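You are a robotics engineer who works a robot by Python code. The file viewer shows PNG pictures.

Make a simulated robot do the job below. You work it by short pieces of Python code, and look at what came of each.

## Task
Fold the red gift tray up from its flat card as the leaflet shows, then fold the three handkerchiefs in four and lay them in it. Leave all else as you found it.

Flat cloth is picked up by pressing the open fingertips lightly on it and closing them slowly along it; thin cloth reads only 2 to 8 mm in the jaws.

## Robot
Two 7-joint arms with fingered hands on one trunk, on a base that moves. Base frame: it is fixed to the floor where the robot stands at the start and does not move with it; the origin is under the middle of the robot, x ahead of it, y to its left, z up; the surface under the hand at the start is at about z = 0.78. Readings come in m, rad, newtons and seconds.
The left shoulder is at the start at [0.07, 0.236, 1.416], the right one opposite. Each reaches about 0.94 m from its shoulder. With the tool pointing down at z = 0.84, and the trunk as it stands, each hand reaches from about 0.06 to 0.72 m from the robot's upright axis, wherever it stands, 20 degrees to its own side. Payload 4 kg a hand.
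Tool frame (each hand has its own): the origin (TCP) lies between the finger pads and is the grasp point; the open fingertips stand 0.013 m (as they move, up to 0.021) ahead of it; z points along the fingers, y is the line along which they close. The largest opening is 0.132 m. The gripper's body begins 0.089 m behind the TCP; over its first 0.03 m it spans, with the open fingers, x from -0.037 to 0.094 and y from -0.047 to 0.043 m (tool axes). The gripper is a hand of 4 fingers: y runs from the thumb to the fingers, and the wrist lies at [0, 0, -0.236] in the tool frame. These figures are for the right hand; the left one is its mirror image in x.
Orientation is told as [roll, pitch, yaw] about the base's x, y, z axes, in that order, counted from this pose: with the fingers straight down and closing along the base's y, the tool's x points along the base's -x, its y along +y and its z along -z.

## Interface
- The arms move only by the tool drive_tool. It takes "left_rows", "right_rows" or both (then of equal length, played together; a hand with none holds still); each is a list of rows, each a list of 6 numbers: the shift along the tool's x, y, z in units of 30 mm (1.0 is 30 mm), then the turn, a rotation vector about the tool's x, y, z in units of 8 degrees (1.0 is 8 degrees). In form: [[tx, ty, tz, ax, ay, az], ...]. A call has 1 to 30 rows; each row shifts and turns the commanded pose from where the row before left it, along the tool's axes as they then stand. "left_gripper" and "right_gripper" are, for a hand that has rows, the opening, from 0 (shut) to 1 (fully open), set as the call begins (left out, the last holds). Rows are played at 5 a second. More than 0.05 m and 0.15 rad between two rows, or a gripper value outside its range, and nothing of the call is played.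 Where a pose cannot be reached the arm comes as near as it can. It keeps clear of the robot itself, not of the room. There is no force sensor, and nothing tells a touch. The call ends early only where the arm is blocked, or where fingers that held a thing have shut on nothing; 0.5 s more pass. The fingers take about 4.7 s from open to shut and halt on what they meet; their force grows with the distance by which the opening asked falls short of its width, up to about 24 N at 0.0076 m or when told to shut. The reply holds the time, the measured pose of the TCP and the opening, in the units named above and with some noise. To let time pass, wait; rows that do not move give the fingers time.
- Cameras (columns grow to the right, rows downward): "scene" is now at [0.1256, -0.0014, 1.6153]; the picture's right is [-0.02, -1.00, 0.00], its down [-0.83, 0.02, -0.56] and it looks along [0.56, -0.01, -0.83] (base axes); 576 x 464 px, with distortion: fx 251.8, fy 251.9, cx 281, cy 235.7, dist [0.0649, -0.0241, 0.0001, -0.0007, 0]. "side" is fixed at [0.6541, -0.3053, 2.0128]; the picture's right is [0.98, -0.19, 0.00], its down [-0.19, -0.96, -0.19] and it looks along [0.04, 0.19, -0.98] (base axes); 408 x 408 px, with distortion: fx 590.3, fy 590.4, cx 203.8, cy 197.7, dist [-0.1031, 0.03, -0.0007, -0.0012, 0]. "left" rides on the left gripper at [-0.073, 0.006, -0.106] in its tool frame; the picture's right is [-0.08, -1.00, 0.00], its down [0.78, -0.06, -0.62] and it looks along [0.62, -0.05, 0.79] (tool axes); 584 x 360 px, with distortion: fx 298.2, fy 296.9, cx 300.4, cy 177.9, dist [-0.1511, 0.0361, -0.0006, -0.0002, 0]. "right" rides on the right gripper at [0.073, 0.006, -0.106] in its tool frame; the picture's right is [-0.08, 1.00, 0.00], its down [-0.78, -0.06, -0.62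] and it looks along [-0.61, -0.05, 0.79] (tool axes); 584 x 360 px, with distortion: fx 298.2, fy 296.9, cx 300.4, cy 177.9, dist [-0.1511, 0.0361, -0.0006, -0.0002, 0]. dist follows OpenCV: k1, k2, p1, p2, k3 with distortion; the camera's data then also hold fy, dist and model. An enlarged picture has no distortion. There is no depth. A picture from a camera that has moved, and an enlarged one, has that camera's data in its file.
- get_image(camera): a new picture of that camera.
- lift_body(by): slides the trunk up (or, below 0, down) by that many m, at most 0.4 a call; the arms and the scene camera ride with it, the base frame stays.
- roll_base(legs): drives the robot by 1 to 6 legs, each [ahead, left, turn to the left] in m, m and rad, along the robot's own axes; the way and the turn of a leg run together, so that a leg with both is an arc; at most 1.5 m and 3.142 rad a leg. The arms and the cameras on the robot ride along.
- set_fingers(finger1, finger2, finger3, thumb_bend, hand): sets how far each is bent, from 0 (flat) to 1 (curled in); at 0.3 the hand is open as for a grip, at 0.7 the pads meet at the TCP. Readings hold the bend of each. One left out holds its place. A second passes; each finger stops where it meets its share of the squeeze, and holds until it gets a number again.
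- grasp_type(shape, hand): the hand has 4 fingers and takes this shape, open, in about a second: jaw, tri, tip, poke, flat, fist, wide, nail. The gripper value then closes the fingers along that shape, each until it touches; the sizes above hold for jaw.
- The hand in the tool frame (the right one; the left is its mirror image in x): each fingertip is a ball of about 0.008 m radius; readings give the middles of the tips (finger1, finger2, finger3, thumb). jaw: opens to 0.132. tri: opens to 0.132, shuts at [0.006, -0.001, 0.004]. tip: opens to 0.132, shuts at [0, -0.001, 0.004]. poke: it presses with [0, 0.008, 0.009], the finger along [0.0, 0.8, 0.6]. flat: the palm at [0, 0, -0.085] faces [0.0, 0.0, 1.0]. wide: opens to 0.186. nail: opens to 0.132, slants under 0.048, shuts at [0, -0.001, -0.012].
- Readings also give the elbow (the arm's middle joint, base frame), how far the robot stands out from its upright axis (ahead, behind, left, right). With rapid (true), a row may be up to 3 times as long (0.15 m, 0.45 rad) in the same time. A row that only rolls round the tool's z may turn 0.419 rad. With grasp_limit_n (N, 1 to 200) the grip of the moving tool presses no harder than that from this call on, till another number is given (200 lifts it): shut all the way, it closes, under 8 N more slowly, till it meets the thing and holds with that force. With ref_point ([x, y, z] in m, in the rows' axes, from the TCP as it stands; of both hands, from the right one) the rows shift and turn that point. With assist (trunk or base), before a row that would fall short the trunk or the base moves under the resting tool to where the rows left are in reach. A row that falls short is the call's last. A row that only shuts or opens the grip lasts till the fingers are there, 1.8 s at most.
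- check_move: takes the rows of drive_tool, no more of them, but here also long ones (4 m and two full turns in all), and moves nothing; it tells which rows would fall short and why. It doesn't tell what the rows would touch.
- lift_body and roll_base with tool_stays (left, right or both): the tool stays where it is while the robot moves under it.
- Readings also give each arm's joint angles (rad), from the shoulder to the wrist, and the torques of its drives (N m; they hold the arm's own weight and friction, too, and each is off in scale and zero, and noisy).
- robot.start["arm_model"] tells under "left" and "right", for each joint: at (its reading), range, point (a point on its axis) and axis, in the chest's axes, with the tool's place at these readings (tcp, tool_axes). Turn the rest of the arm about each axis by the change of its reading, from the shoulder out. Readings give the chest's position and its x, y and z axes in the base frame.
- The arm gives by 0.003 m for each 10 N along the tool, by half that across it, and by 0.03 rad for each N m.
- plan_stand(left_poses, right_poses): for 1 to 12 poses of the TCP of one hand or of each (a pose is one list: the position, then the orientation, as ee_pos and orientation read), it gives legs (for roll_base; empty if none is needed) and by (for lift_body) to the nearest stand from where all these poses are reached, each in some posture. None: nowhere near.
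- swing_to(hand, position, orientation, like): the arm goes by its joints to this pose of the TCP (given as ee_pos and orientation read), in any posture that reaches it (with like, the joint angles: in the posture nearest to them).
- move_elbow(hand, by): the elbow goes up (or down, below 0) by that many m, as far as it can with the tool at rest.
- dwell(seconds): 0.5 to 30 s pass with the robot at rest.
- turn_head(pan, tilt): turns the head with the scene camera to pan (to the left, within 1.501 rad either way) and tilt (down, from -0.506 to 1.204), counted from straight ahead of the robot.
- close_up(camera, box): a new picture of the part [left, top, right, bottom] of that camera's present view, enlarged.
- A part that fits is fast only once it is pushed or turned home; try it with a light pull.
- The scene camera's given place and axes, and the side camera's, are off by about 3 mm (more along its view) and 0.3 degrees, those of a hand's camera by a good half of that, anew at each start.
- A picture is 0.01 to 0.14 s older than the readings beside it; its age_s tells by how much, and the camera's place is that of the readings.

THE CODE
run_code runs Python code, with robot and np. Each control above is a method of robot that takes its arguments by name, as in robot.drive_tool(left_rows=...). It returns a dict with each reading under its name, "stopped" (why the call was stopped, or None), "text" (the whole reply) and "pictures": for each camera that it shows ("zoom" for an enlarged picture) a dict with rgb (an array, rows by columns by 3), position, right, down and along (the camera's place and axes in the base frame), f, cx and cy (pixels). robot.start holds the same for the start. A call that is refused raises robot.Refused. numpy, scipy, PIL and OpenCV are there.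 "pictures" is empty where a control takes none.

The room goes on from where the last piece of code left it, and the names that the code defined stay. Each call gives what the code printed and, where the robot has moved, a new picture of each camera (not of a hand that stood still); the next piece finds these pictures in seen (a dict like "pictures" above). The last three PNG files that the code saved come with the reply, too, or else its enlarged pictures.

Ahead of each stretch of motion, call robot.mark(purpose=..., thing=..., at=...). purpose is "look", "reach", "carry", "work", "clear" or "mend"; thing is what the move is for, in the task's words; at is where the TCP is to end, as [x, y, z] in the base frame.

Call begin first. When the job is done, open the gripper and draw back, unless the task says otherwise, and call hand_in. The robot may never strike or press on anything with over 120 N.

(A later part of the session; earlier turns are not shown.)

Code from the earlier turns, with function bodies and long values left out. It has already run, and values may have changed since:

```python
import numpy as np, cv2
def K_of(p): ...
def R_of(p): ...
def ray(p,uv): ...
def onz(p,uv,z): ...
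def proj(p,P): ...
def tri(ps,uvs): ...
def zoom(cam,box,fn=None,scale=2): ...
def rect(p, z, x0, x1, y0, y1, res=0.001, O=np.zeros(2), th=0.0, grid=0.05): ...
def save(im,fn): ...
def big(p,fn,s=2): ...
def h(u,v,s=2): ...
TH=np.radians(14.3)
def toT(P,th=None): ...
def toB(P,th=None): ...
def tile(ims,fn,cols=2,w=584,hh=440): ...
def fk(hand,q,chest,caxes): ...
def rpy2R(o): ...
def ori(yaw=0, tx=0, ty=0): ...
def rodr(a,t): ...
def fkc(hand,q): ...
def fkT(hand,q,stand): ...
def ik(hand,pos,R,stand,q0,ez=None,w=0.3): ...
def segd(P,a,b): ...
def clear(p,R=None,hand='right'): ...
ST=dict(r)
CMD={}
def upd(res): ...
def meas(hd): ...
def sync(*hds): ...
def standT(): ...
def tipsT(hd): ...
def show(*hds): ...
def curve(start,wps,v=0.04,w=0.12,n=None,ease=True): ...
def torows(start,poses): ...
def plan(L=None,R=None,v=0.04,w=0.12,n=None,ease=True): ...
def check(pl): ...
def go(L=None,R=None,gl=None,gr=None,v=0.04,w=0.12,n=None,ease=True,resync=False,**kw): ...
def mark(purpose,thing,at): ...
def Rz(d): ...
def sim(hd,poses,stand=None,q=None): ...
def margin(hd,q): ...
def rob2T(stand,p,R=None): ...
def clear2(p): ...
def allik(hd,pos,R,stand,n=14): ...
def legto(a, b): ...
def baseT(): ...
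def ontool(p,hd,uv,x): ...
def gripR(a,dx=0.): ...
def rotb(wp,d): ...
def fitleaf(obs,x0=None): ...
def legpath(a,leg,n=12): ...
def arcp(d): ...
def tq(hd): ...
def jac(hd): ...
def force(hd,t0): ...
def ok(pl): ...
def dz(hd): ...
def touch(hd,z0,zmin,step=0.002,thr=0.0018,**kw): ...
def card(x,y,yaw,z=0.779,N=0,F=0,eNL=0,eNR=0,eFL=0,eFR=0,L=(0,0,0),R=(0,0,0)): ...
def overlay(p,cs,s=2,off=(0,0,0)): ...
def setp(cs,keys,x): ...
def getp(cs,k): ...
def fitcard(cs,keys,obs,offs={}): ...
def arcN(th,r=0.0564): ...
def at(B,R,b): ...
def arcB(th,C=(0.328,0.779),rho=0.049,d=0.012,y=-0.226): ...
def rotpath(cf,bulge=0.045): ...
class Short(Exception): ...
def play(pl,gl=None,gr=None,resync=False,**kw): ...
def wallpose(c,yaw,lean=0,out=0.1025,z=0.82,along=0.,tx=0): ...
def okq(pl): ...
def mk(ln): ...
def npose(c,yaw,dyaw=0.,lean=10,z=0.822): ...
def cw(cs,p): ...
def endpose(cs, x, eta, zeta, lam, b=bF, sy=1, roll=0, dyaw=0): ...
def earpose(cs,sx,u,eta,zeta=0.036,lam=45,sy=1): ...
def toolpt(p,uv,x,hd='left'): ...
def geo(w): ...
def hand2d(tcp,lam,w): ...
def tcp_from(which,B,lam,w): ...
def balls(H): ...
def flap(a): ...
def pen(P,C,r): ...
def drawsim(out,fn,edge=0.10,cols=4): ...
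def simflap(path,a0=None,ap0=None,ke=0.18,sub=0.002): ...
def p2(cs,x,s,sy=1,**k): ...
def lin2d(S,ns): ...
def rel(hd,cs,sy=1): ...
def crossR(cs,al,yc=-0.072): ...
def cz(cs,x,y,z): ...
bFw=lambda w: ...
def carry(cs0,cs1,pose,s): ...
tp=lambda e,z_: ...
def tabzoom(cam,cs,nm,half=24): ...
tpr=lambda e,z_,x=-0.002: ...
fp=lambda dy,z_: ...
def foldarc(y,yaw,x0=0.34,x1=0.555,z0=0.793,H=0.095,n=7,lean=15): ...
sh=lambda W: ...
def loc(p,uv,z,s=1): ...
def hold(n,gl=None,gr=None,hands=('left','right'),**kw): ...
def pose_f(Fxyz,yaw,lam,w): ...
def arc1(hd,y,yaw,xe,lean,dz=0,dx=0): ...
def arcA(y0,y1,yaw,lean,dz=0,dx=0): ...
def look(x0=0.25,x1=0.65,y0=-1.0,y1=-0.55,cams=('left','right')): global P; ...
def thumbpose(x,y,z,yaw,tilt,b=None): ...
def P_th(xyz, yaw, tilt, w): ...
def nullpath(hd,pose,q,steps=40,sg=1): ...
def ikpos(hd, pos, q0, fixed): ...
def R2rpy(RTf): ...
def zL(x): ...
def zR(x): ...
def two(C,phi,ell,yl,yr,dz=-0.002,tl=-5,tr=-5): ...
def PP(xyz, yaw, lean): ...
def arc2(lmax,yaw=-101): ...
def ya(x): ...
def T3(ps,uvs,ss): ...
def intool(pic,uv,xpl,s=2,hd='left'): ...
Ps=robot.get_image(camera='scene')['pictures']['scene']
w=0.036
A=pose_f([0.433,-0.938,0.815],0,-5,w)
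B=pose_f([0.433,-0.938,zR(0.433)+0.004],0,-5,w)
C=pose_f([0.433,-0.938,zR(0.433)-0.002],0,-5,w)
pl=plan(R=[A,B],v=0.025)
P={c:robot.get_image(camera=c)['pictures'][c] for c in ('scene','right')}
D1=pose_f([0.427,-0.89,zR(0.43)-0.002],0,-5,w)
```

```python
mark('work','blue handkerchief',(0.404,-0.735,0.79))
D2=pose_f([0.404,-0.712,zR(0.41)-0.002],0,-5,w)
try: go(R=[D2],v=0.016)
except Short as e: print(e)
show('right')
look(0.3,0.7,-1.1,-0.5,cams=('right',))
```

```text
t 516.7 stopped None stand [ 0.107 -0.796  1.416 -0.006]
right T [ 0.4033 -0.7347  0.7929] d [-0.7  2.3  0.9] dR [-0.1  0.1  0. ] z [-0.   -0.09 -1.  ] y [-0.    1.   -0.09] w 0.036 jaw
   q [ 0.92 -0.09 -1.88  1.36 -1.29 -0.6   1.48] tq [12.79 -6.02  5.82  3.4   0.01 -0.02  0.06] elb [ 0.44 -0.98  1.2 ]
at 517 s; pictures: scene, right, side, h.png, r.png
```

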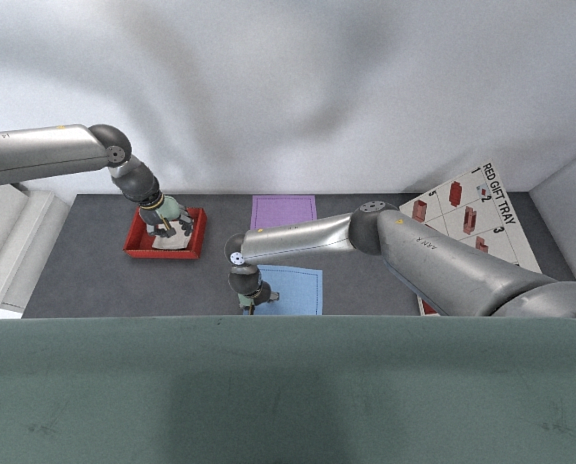

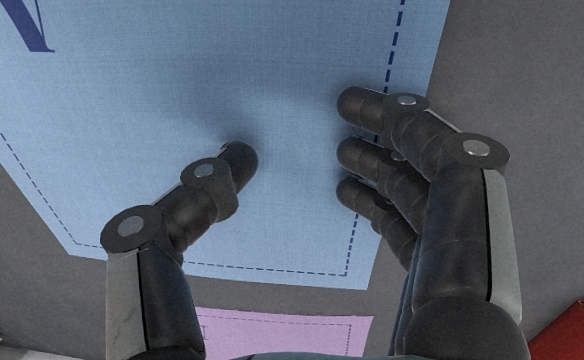

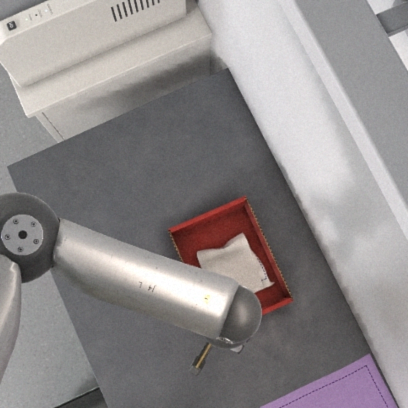

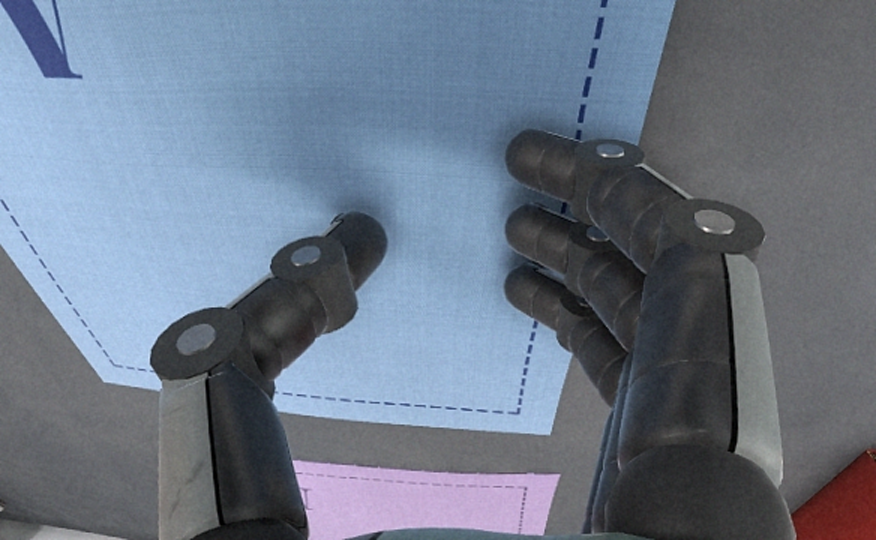

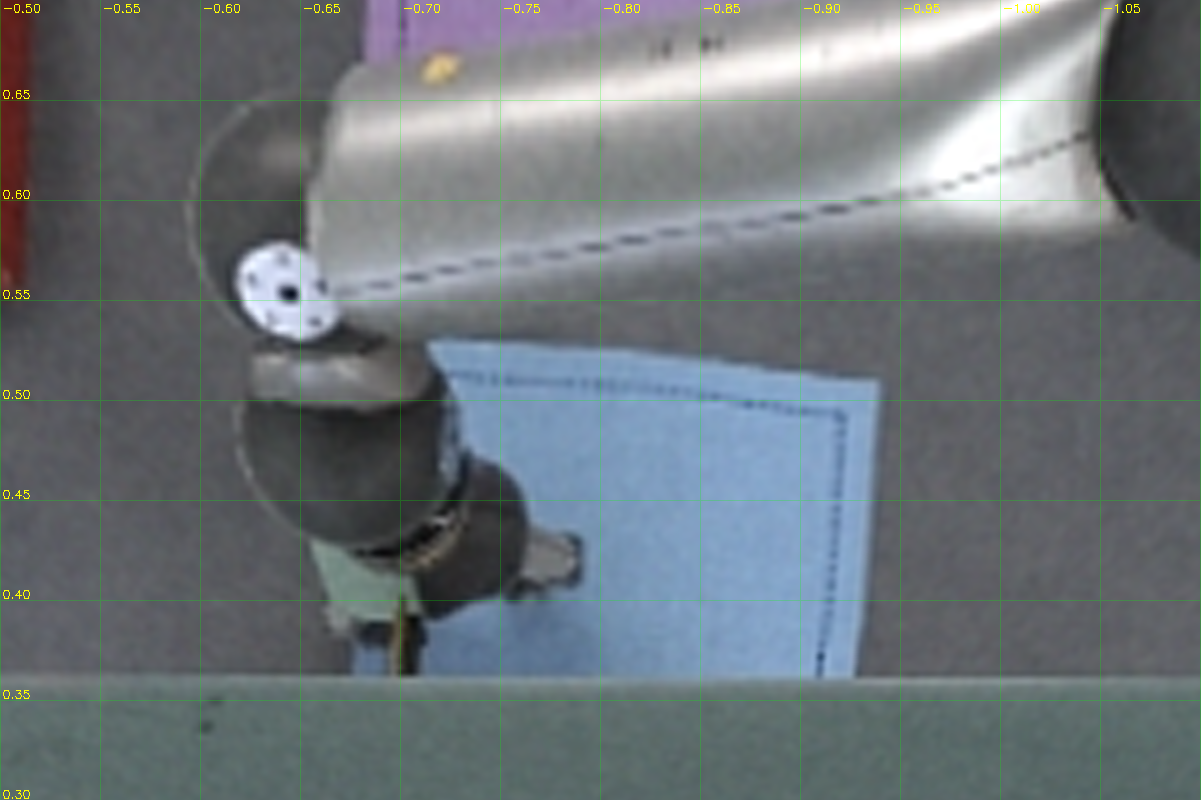

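```python
D3=pose_f([0.404,-0.712,zR(0.41)-0.004],0,-5,w); D4=pose_f([0.406,-0.706,zR(0.41)-0.004],7,-5,w)
pl={'right':[D3]+curve(D3,[D4],n=5)}
try: play(pl)
except Short as e: print(e)
show('right')
look(0.3,0.7,-1.1,-0.5,cams=('right',))
```

```text
t 518.2 stopped None stand [ 0.107 -0.796  1.416 -0.006]
right T [ 0.4074 -0.7274  0.7927] d [-1.7  3.4  2.7] dR [0.1 0.4 0. ] z [ 0.   -0.09 -1.  ] y [-0.12  0.99 -0.08] w 0.0351 jaw
   q [ 0.93 -0.11 -1.9   1.33 -1.27 -0.57  1.36] tq [12.88 -5.21  5.19  2.03  0.47 -0.21  0.03] elb [ 0.44 -0.97  1.2 ]
at 518 s; pictures: scene, right, side, h.png, r.png
```

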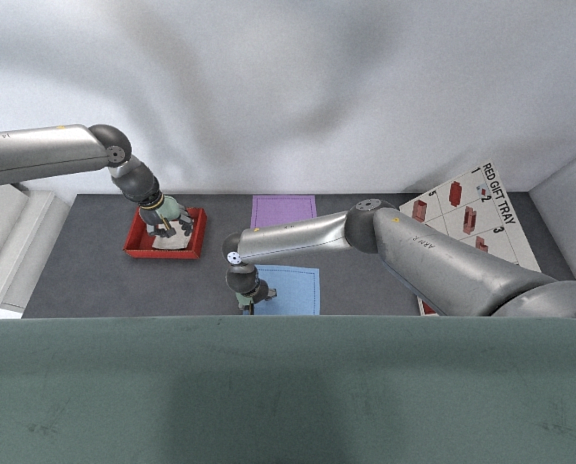

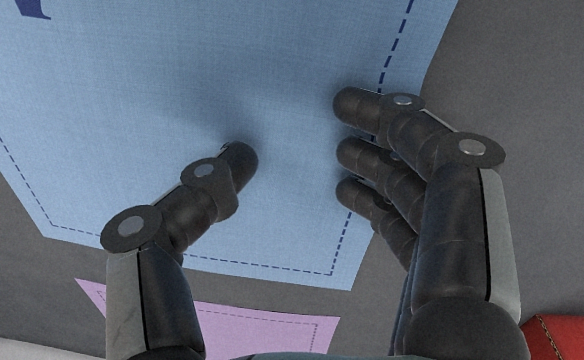

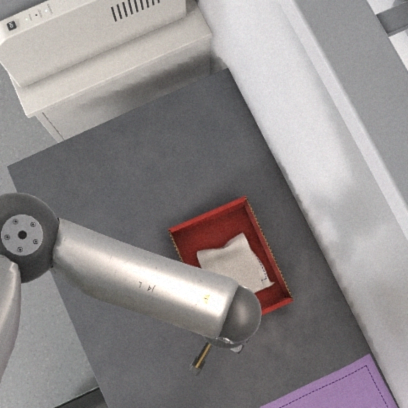

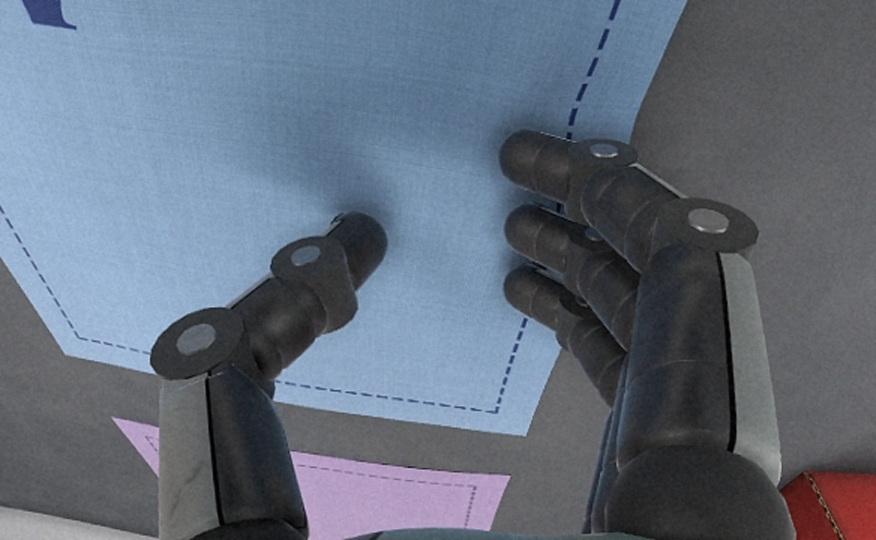

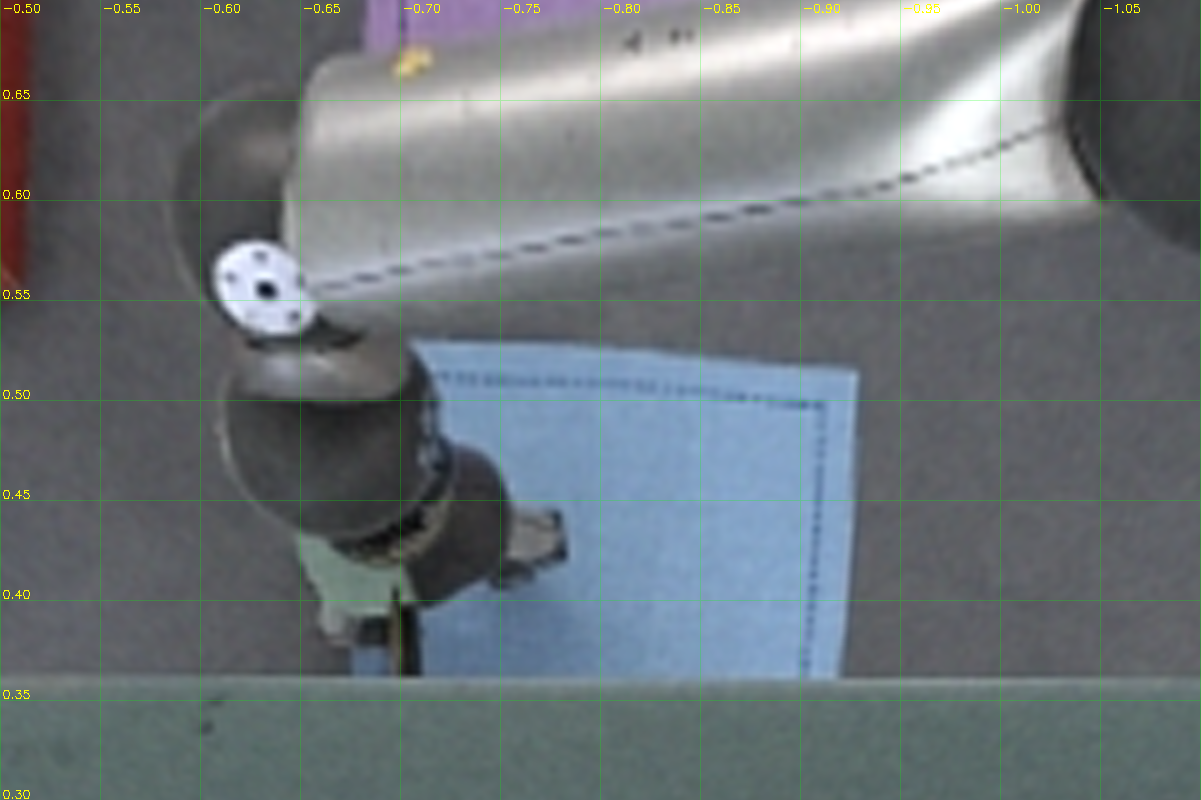

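```python
mark('mend','blue handkerchief',(0.476,-0.89,0.79))
wps=[pose_f([0.408,-0.712,0.815],3,-5,w),pose_f([0.45,-0.81,0.83],-40,-5,w),pose_f([0.482,-0.892,0.812],-78,-6,w),pose_f([0.482,-0.892,zR(0.48)+0.003],-78,-6,w)]
pl=plan(R=wps,v=0.025,w=0.14)
E0=pose_f([0.482,-0.892,zR(0.48)-0.002],-78,-6,w); E1=pose_f([0.498,-0.894,zR(0.49)-0.002],-78,-6,w)
pl['right']+=[E0,E0]+curve(E0,[E1],n=3)
try: play(pl)
except Short as e: print(e)
show('right')
look(0.3,0.7,-1.1,-0.5,cams=('right',))
```

```text
t 522.6 stopped None stand [ 0.108 -0.797  1.417 -0.006]
right T [ 0.4735 -0.8973  0.7934] d [-0.2  1.9  0.3] dR [-0.   0.   0.3] z [-0.1  -0.02 -0.99] y [ 0.97  0.21 -0.1 ] w 0.0348 jaw
   q [ 1.01  0.39 -1.83  1.54 -1.14 -0.42  2.47] tq [14.99 -0.83  6.19  2.64  0.15 -0.02  0.03] elb [ 0.45 -1.14  1.23]
at 523 s; pictures: scene, right, side, h.png, r.png
```

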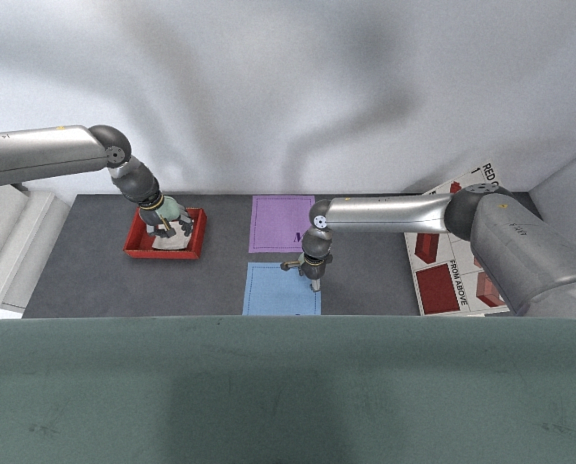

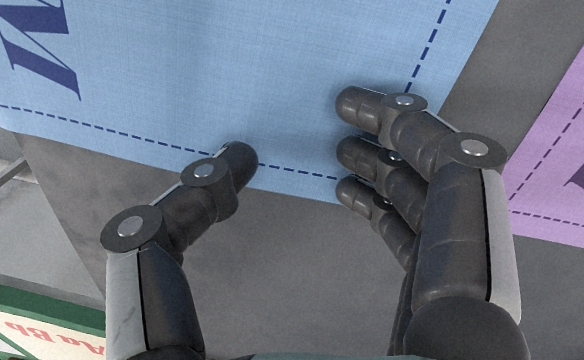

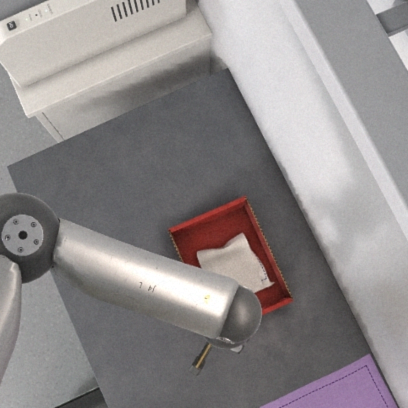

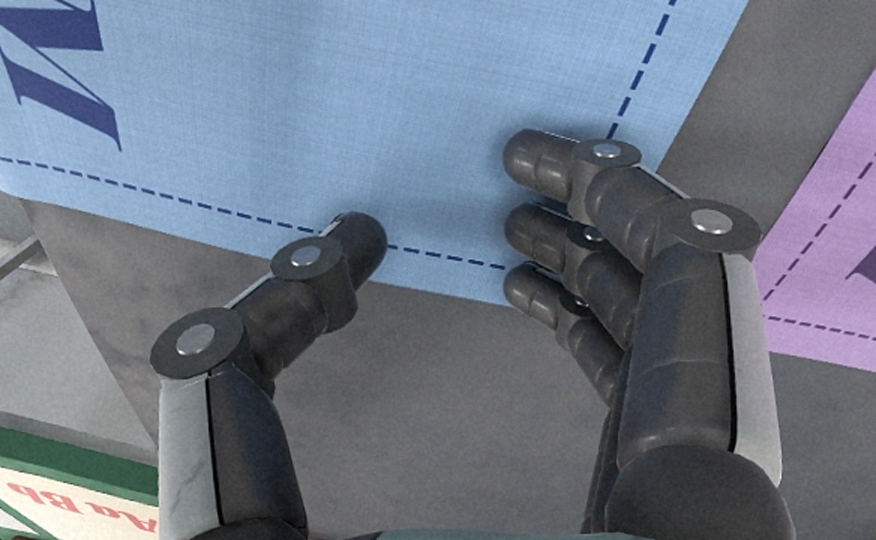

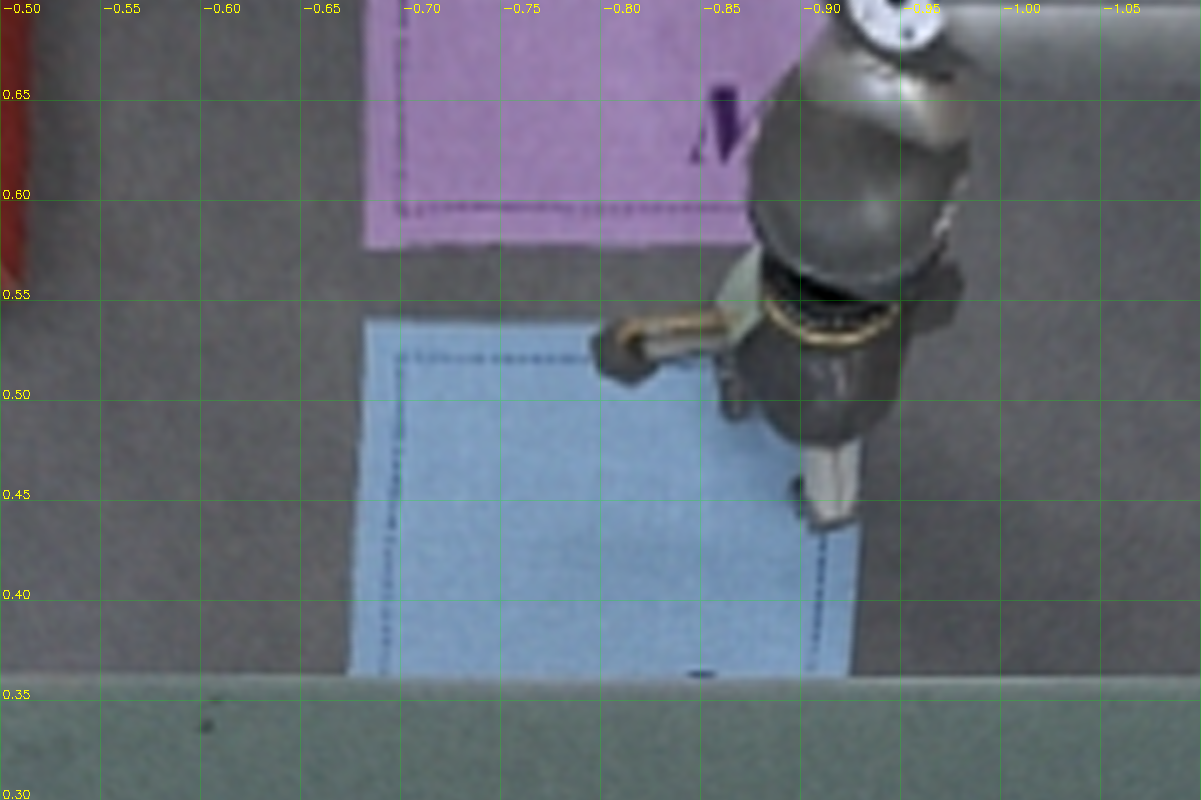

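```python
mark('reach','blue handkerchief',(0.30,-0.80,0.80))
go(L=[pose_f([0.47,-0.60,0.90],-120,0,0.04)],R=[pose_f([0.496,-0.894,0.82],-78,-4,w),pose_f([0.44,-0.894,0.86],-78,0,w)],v=0.03,w=0.12,gl=0.04/0.132,gr=0.04/0.132)
st=standT()
upd(robot.roll_base(legs=[legto((st[0],st[1],st[3]),(0.025,-0.797,0))])); sync()
show()
look(0.25,0.62,-1.05,-0.55)
```

```text
t 526.9 stopped None stand [ 0.02  -0.797  1.417  0.003]
left T [ 0.3586 -0.5843  0.9046] d [0. 0. 0.] dR [0. 0. 0.] z [-0.  0. -1.] y [ 0.87 -0.49 -0.  ] w 0.0394 jaw
   q [ 1.28  0.82 -1.96  2.12 -1.14 -0.48  2.28] tq [ 9.73  1.09  8.85  4.41  0.13  0.21 -0.12] elb [ 0.33 -0.33  1.33]
right T [ 0.3296 -0.8953  0.8656] d [0. 0. 0.] dR [0. 0. 0.] z [ 0.  0. -1.] y [0.98 0.22 0.  ] w 0.0403 jaw
   q [ 1.05  0.49 -1.83  1.98 -1.27 -0.62  2.81] tq [14.62 -0.44  6.55  3.64  0.16  0.01 -0.02] elb [ 0.36 -1.17  1.25]
at 527 s; pictures: scene, right, left, side, h.png, r.png
```

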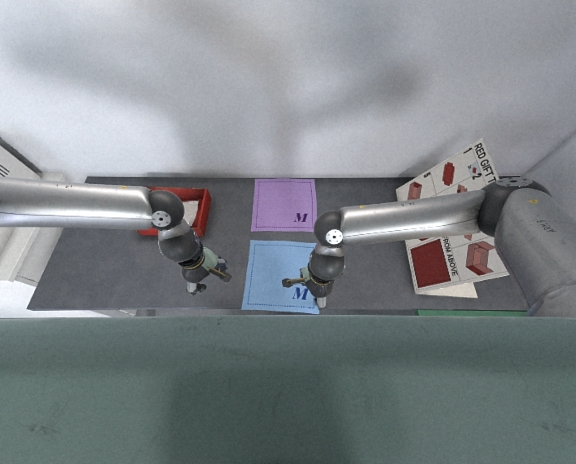

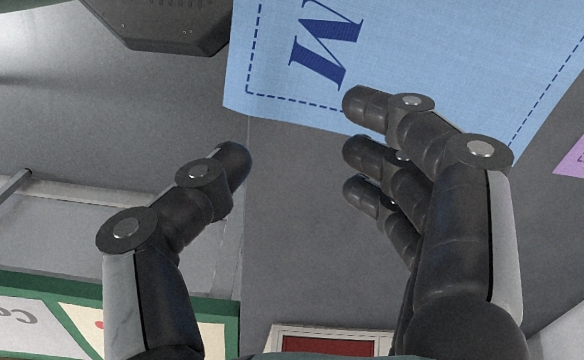

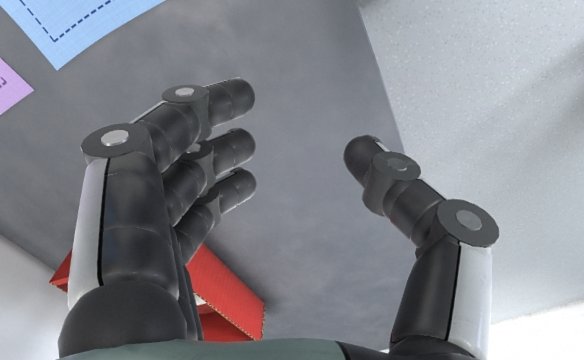

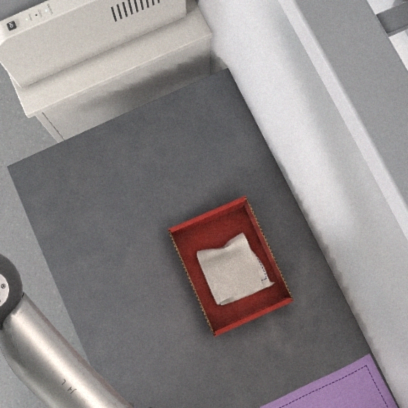

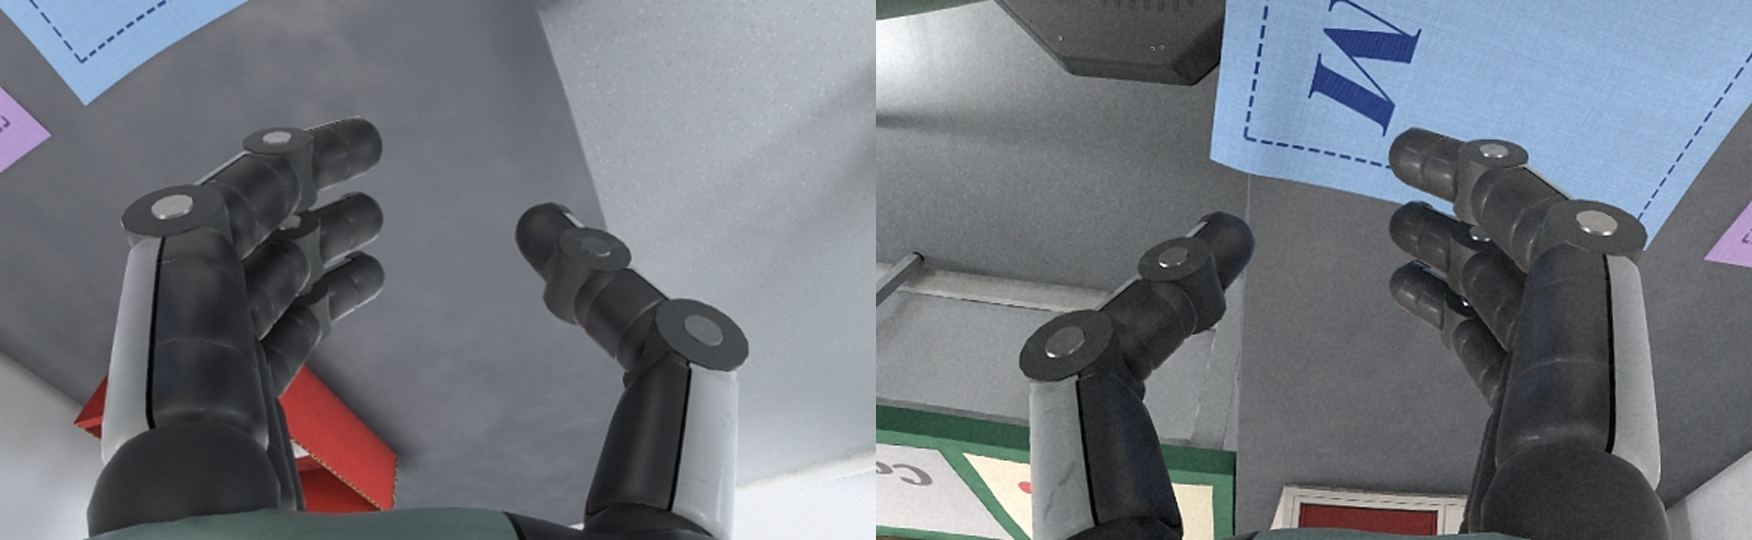

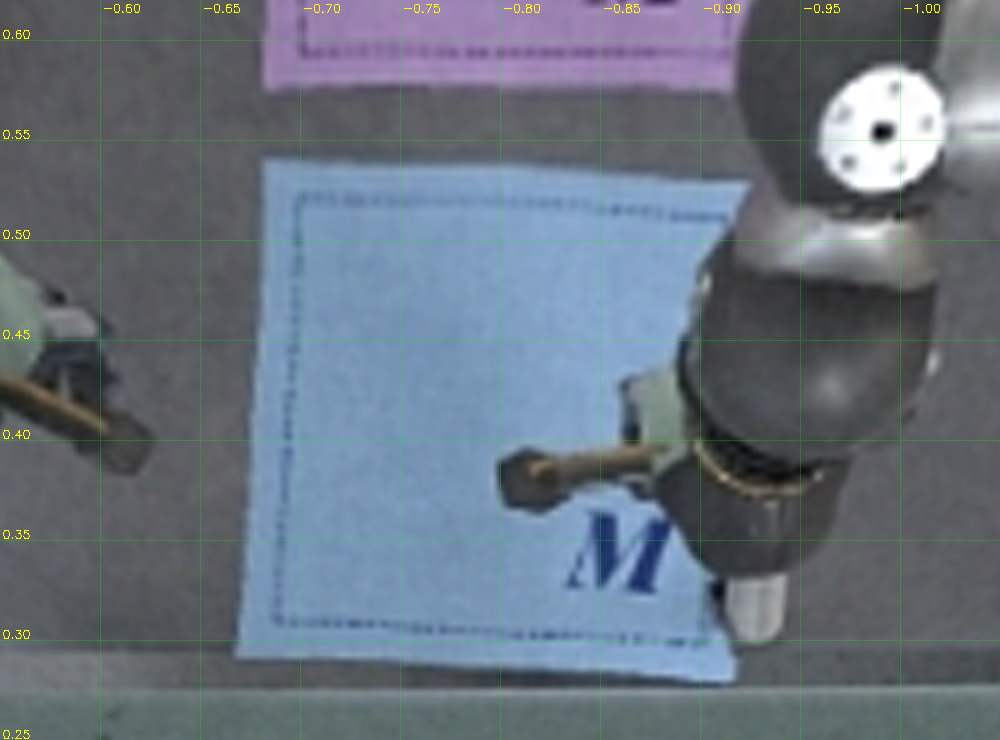

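```python
for uv in [(540,2),(570,110),(604,222)]: print('L edge',np.round(loc(P['left'],uv,0.778,1.5),4))
print('L far-left corner',np.round(loc(P['left'],(86,104),0.780,1.5),4))
for uv in [(1249-876,180),(1240-876,440)]: print('R edge',np.round(loc(P['right'],uv,0.7745,1.5),4))
for uv in [(1211-876,158),(1226-876,2),(1390-876,196),(1646-876,247)]: print('R hem',np.round(loc(P['right'],uv,0.7755,1.5),4))
zs=zoom('scene',(225,225,345,325),'z.png',2)
```

```text
L edge [ 0.2999 -0.6107  0.778 ]
L edge [ 0.303  -0.5539  0.778 ]
L edge [ 0.3037 -0.476   0.778 ]
L far-left corner [ 0.54   -0.6786  0.78  ]
R edge [ 0.2951 -0.9279  0.7745]
R edge [ 0.2943 -1.1699  0.7745]
R hem [ 0.2767 -0.9179  0.7755]
R hem [ 0.282  -0.8486  0.7755]
R hem [ 0.3651 -0.9265  0.7755]
R hem [ 0.5219 -0.9348  0.7755]
at 527 s; pictures: z.png
```

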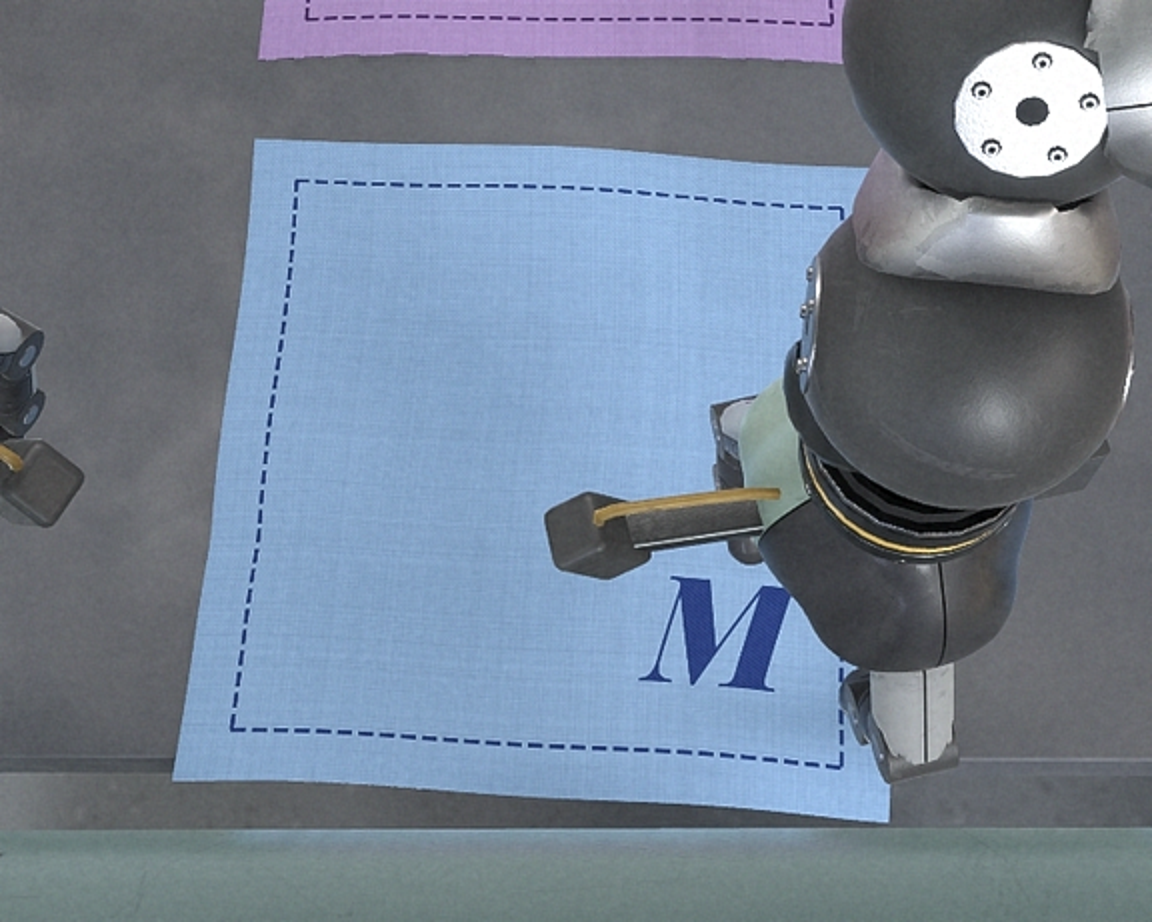

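```python
eL,eR=0.301,0.295; yl,yr=-0.690,-0.891
Lw=[pose_f([0.345,-0.665,0.85],-106,10,0.04),pose_f([0.320,yl,0.808],-102,22,0.04),pose_f([0.320,yl,zL(0.32)+0.002],-102,22,0.04)]
Rw=[pose_f([0.325,-0.893,0.845],-78,10,0.04),pose_f([0.306,yr,0.807],-78,22,0.04),pose_f([0.306,yr,zR(0.31)+0.002],-78,22,0.04)]
pl=plan(L=Lw,R=Rw,v=0.02,w=0.1)
l0=pose_f([0.320,yl,zL(0.32)-0.002],-102,22,0.04); r0=pose_f([0.306,yr,zR(0.31)-0.002],-78,22,0.04)
l1=pose_f([0.3105,yl,zL(0.31)-0.002],-102,24,0.04); r1=pose_f([0.305,yr,zR(0.31)-0.002],-78,24,0.04)
pl['left']+=[l0,l0]+curve(l0,[l1],n=3); pl['right']+=[r0,r0]+curve(r0,[r1],n=3)
print(okq(pl))
try: play(pl)
except Short as e: print(e)
show(); print(np.round(tipsT('left'),4)); print(np.round(tipsT('right'),4))
look(0.25,0.62,-1.05,-0.55)
```

```text
(True, '')
t 530.3 stopped None stand [ 0.021 -0.798  1.418  0.003]
left T [ 0.2871 -0.6851  0.7804] d [ 3.1 -0.8  1.8] dR [ 0.2 -0.8 -0. ] z [ 0.41 -0.08 -0.91] y [ 0.89 -0.19  0.42] w 0.0406 jaw
   q [ 0.96  0.47 -2.48  1.96  0.14 -1.2   2.01] tq [ 4.56  1.44  2.14  6.   -0.18  0.69 -0.05] elb [ 0.33 -0.42  1.22]
right T [ 0.2807 -0.8965  0.7787] d [2.2 0.1 1.3] dR [ 0.3 -0.5 -0.1] z [ 0.41  0.09 -0.91] y [0.89 0.19 0.42] w 0.0409 jaw
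   q [ 1.01  0.35 -2.52  1.95 -0.07 -1.22  2.33] tq [8.58 0.53 2.66 4.53 0.19 0.37 0.03] elb [ 0.36 -1.14  1.22]
[[ 0.3101 -0.7134  0.7884]
 [ 0.3167 -0.6916  0.7869]
 [ 0.3218 -0.6691  0.788 ]
 [ 0.2634 -0.6797  0.7644]]
[[ 0.3038 -0.8682  0.7862]
 [ 0.3082 -0.8905  0.7864]
 [ 0.3133 -0.914   0.7862]
 [ 0.255  -0.9023  0.7636]]
at 530 s; pictures: scene, right, left, side, h.png, r.png
```

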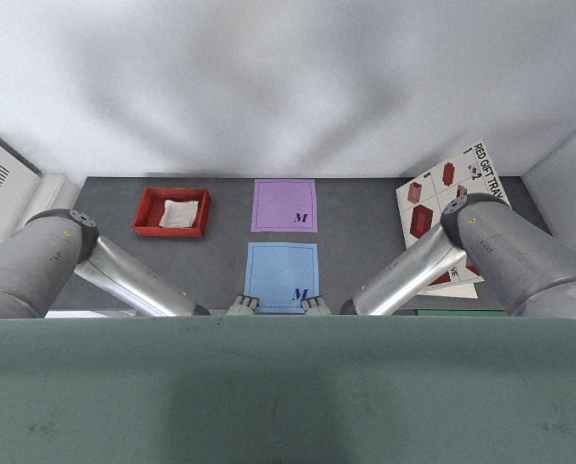

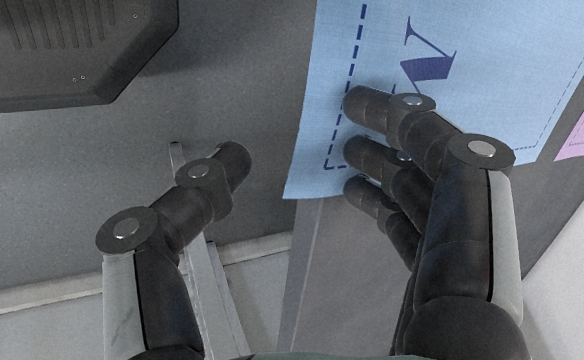

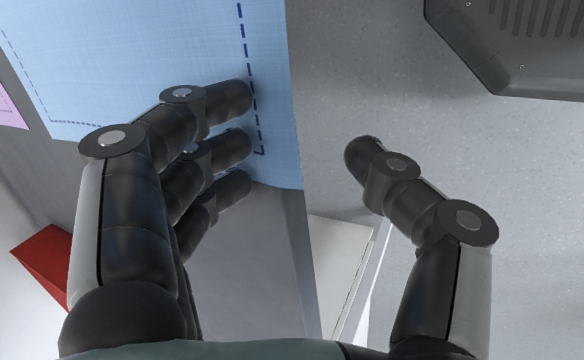

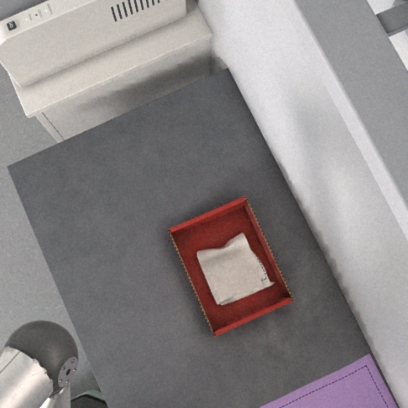

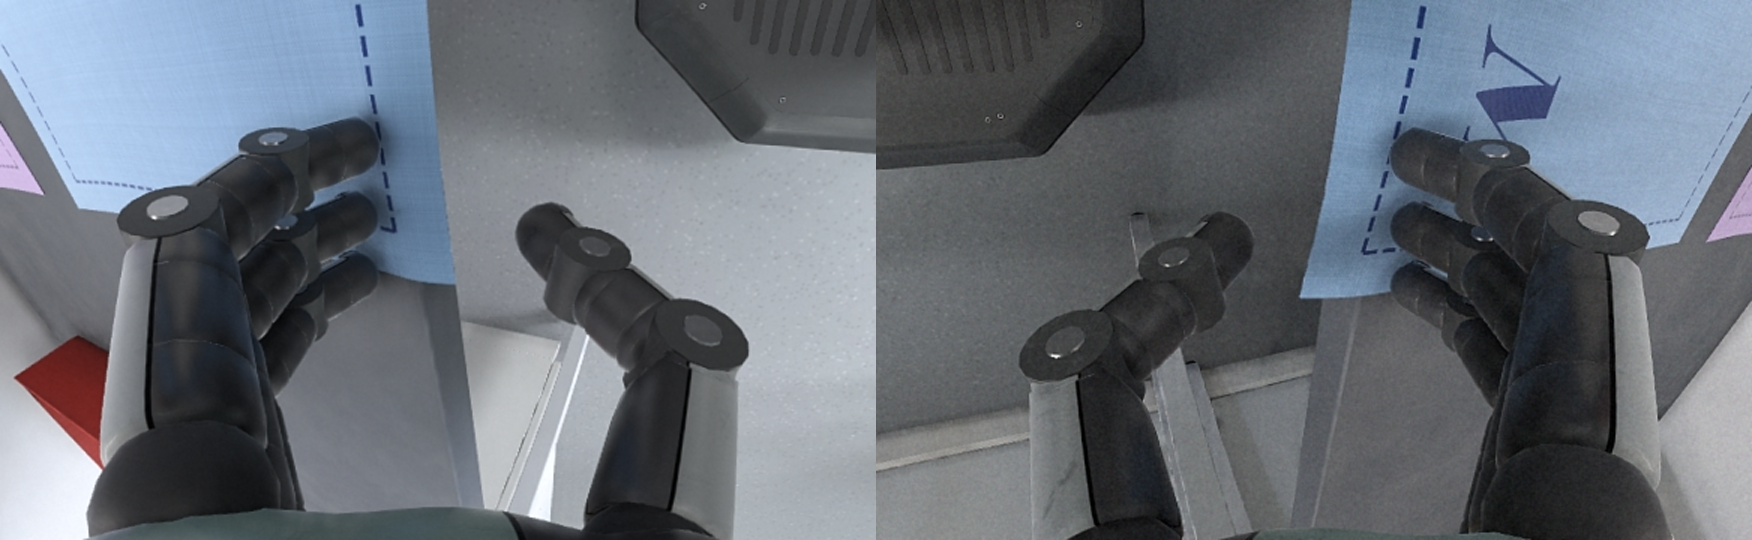

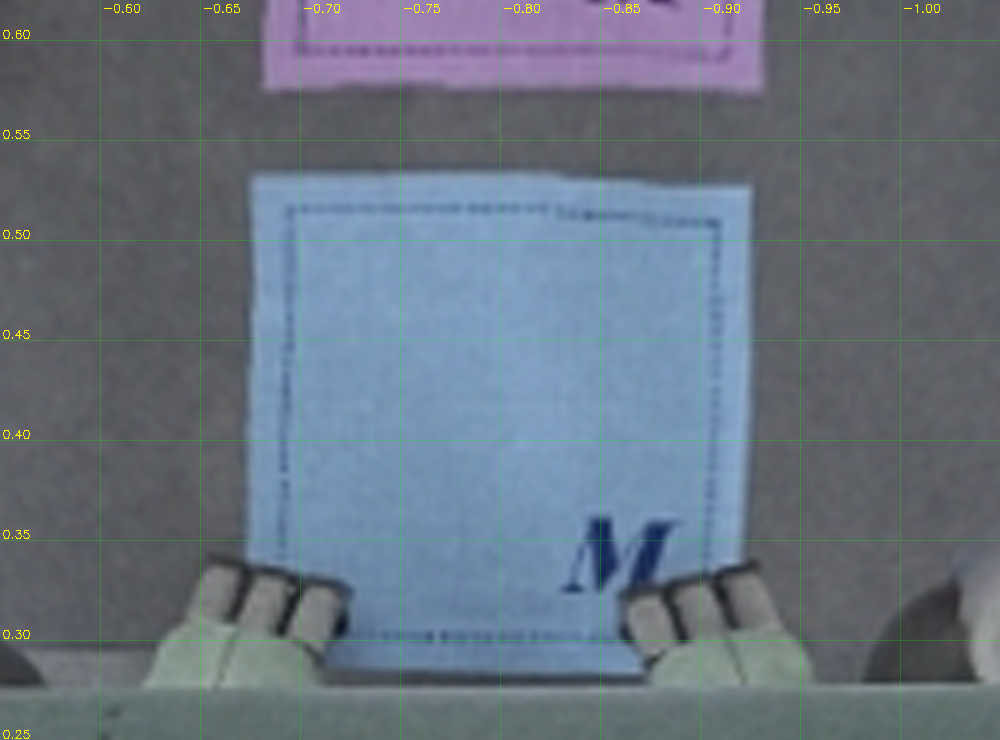

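```python
import linecache
ks=[k for k in linecache.cache.keys() if not k.endswith('.py')]
print(len(ks),ks[-5:])
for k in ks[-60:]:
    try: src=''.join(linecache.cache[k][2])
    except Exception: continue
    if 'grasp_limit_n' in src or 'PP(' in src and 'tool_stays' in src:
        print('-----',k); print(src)
```

```text
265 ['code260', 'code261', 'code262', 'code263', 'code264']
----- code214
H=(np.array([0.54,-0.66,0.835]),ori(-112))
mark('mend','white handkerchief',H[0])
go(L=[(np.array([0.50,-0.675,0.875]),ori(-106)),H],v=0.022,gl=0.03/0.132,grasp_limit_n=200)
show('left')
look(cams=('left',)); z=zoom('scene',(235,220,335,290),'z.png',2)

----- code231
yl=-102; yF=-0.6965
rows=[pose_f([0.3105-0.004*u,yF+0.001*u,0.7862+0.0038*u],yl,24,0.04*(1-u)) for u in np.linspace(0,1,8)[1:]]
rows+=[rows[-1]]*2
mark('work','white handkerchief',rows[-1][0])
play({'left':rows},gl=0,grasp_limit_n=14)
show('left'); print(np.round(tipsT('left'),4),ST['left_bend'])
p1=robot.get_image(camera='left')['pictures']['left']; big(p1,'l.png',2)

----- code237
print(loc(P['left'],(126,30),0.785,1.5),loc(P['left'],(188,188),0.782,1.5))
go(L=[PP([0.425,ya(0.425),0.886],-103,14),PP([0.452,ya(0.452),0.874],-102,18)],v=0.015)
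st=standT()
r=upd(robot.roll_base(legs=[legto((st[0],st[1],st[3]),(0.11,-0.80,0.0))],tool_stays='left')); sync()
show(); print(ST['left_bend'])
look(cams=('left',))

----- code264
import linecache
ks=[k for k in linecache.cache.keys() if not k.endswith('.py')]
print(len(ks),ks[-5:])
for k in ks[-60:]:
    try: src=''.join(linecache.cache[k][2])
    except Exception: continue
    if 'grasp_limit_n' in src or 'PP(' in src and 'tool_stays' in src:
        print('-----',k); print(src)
at 530 s; pictures: none, as the robot has not moved
```

```python
us=np.linspace(0,1,8)[1:]
Lr=[pose_f([0.3095-0.004*u,yl,0.7860+0.0038*u],-102,24,0.04*(1-u)) for u in us]; Lr+=[Lr[-1]]*2
Rr=[pose_f([0.3035-0.004*u,yr,0.7848+0.0038*u],-78,24,0.04*(1-u)) for u in us]; Rr+=[Rr[-1]]*2
mark('work','blue handkerchief',(0.30,-0.79,0.79))
try: play({'left':Lr,'right':Rr},gl=0,gr=0,grasp_limit_n=14)
except Short as e: print(e)
show(); print(ST['left_bend'],ST['right_bend'])
look(0.25,0.62,-1.05,-0.55)
```

```text
t 532.7 stopped None stand [ 0.022 -0.798  1.416  0.003]
left T [ 0.2991 -0.6884  0.7926] d [ 2.3 -0.3  1.3] dR [ 0.4 -0.1 -0. ] z [ 0.4  -0.08 -0.91] y [ 0.89 -0.19  0.41] w 0.0 jaw
   q [ 0.92  0.56 -2.34  1.99  0.07 -1.19  1.95] tq [ 5.72  1.23  3.73  7.88  0.02  0.3  -0.09] elb [ 0.32 -0.4   1.21]
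right T [ 0.2928 -0.8927  0.7906] d [2.  0.2 0.5] dR [ 0.2  0.  -0. ] z [ 0.4   0.09 -0.91] y [0.89 0.19 0.41] w 0.0 jaw
   q [ 1.01  0.41 -2.43  1.98 -0.16 -1.21  2.31] tq [9.6  0.81 3.22 4.66 0.25 0.02 0.02] elb [ 0.35 -1.15  1.22]
[0.71, 0.69, 0.71, 0.7] [0.73, 0.7, 0.71, 0.7]
at 533 s; pictures: scene, right, left, side, h.png, r.png
```

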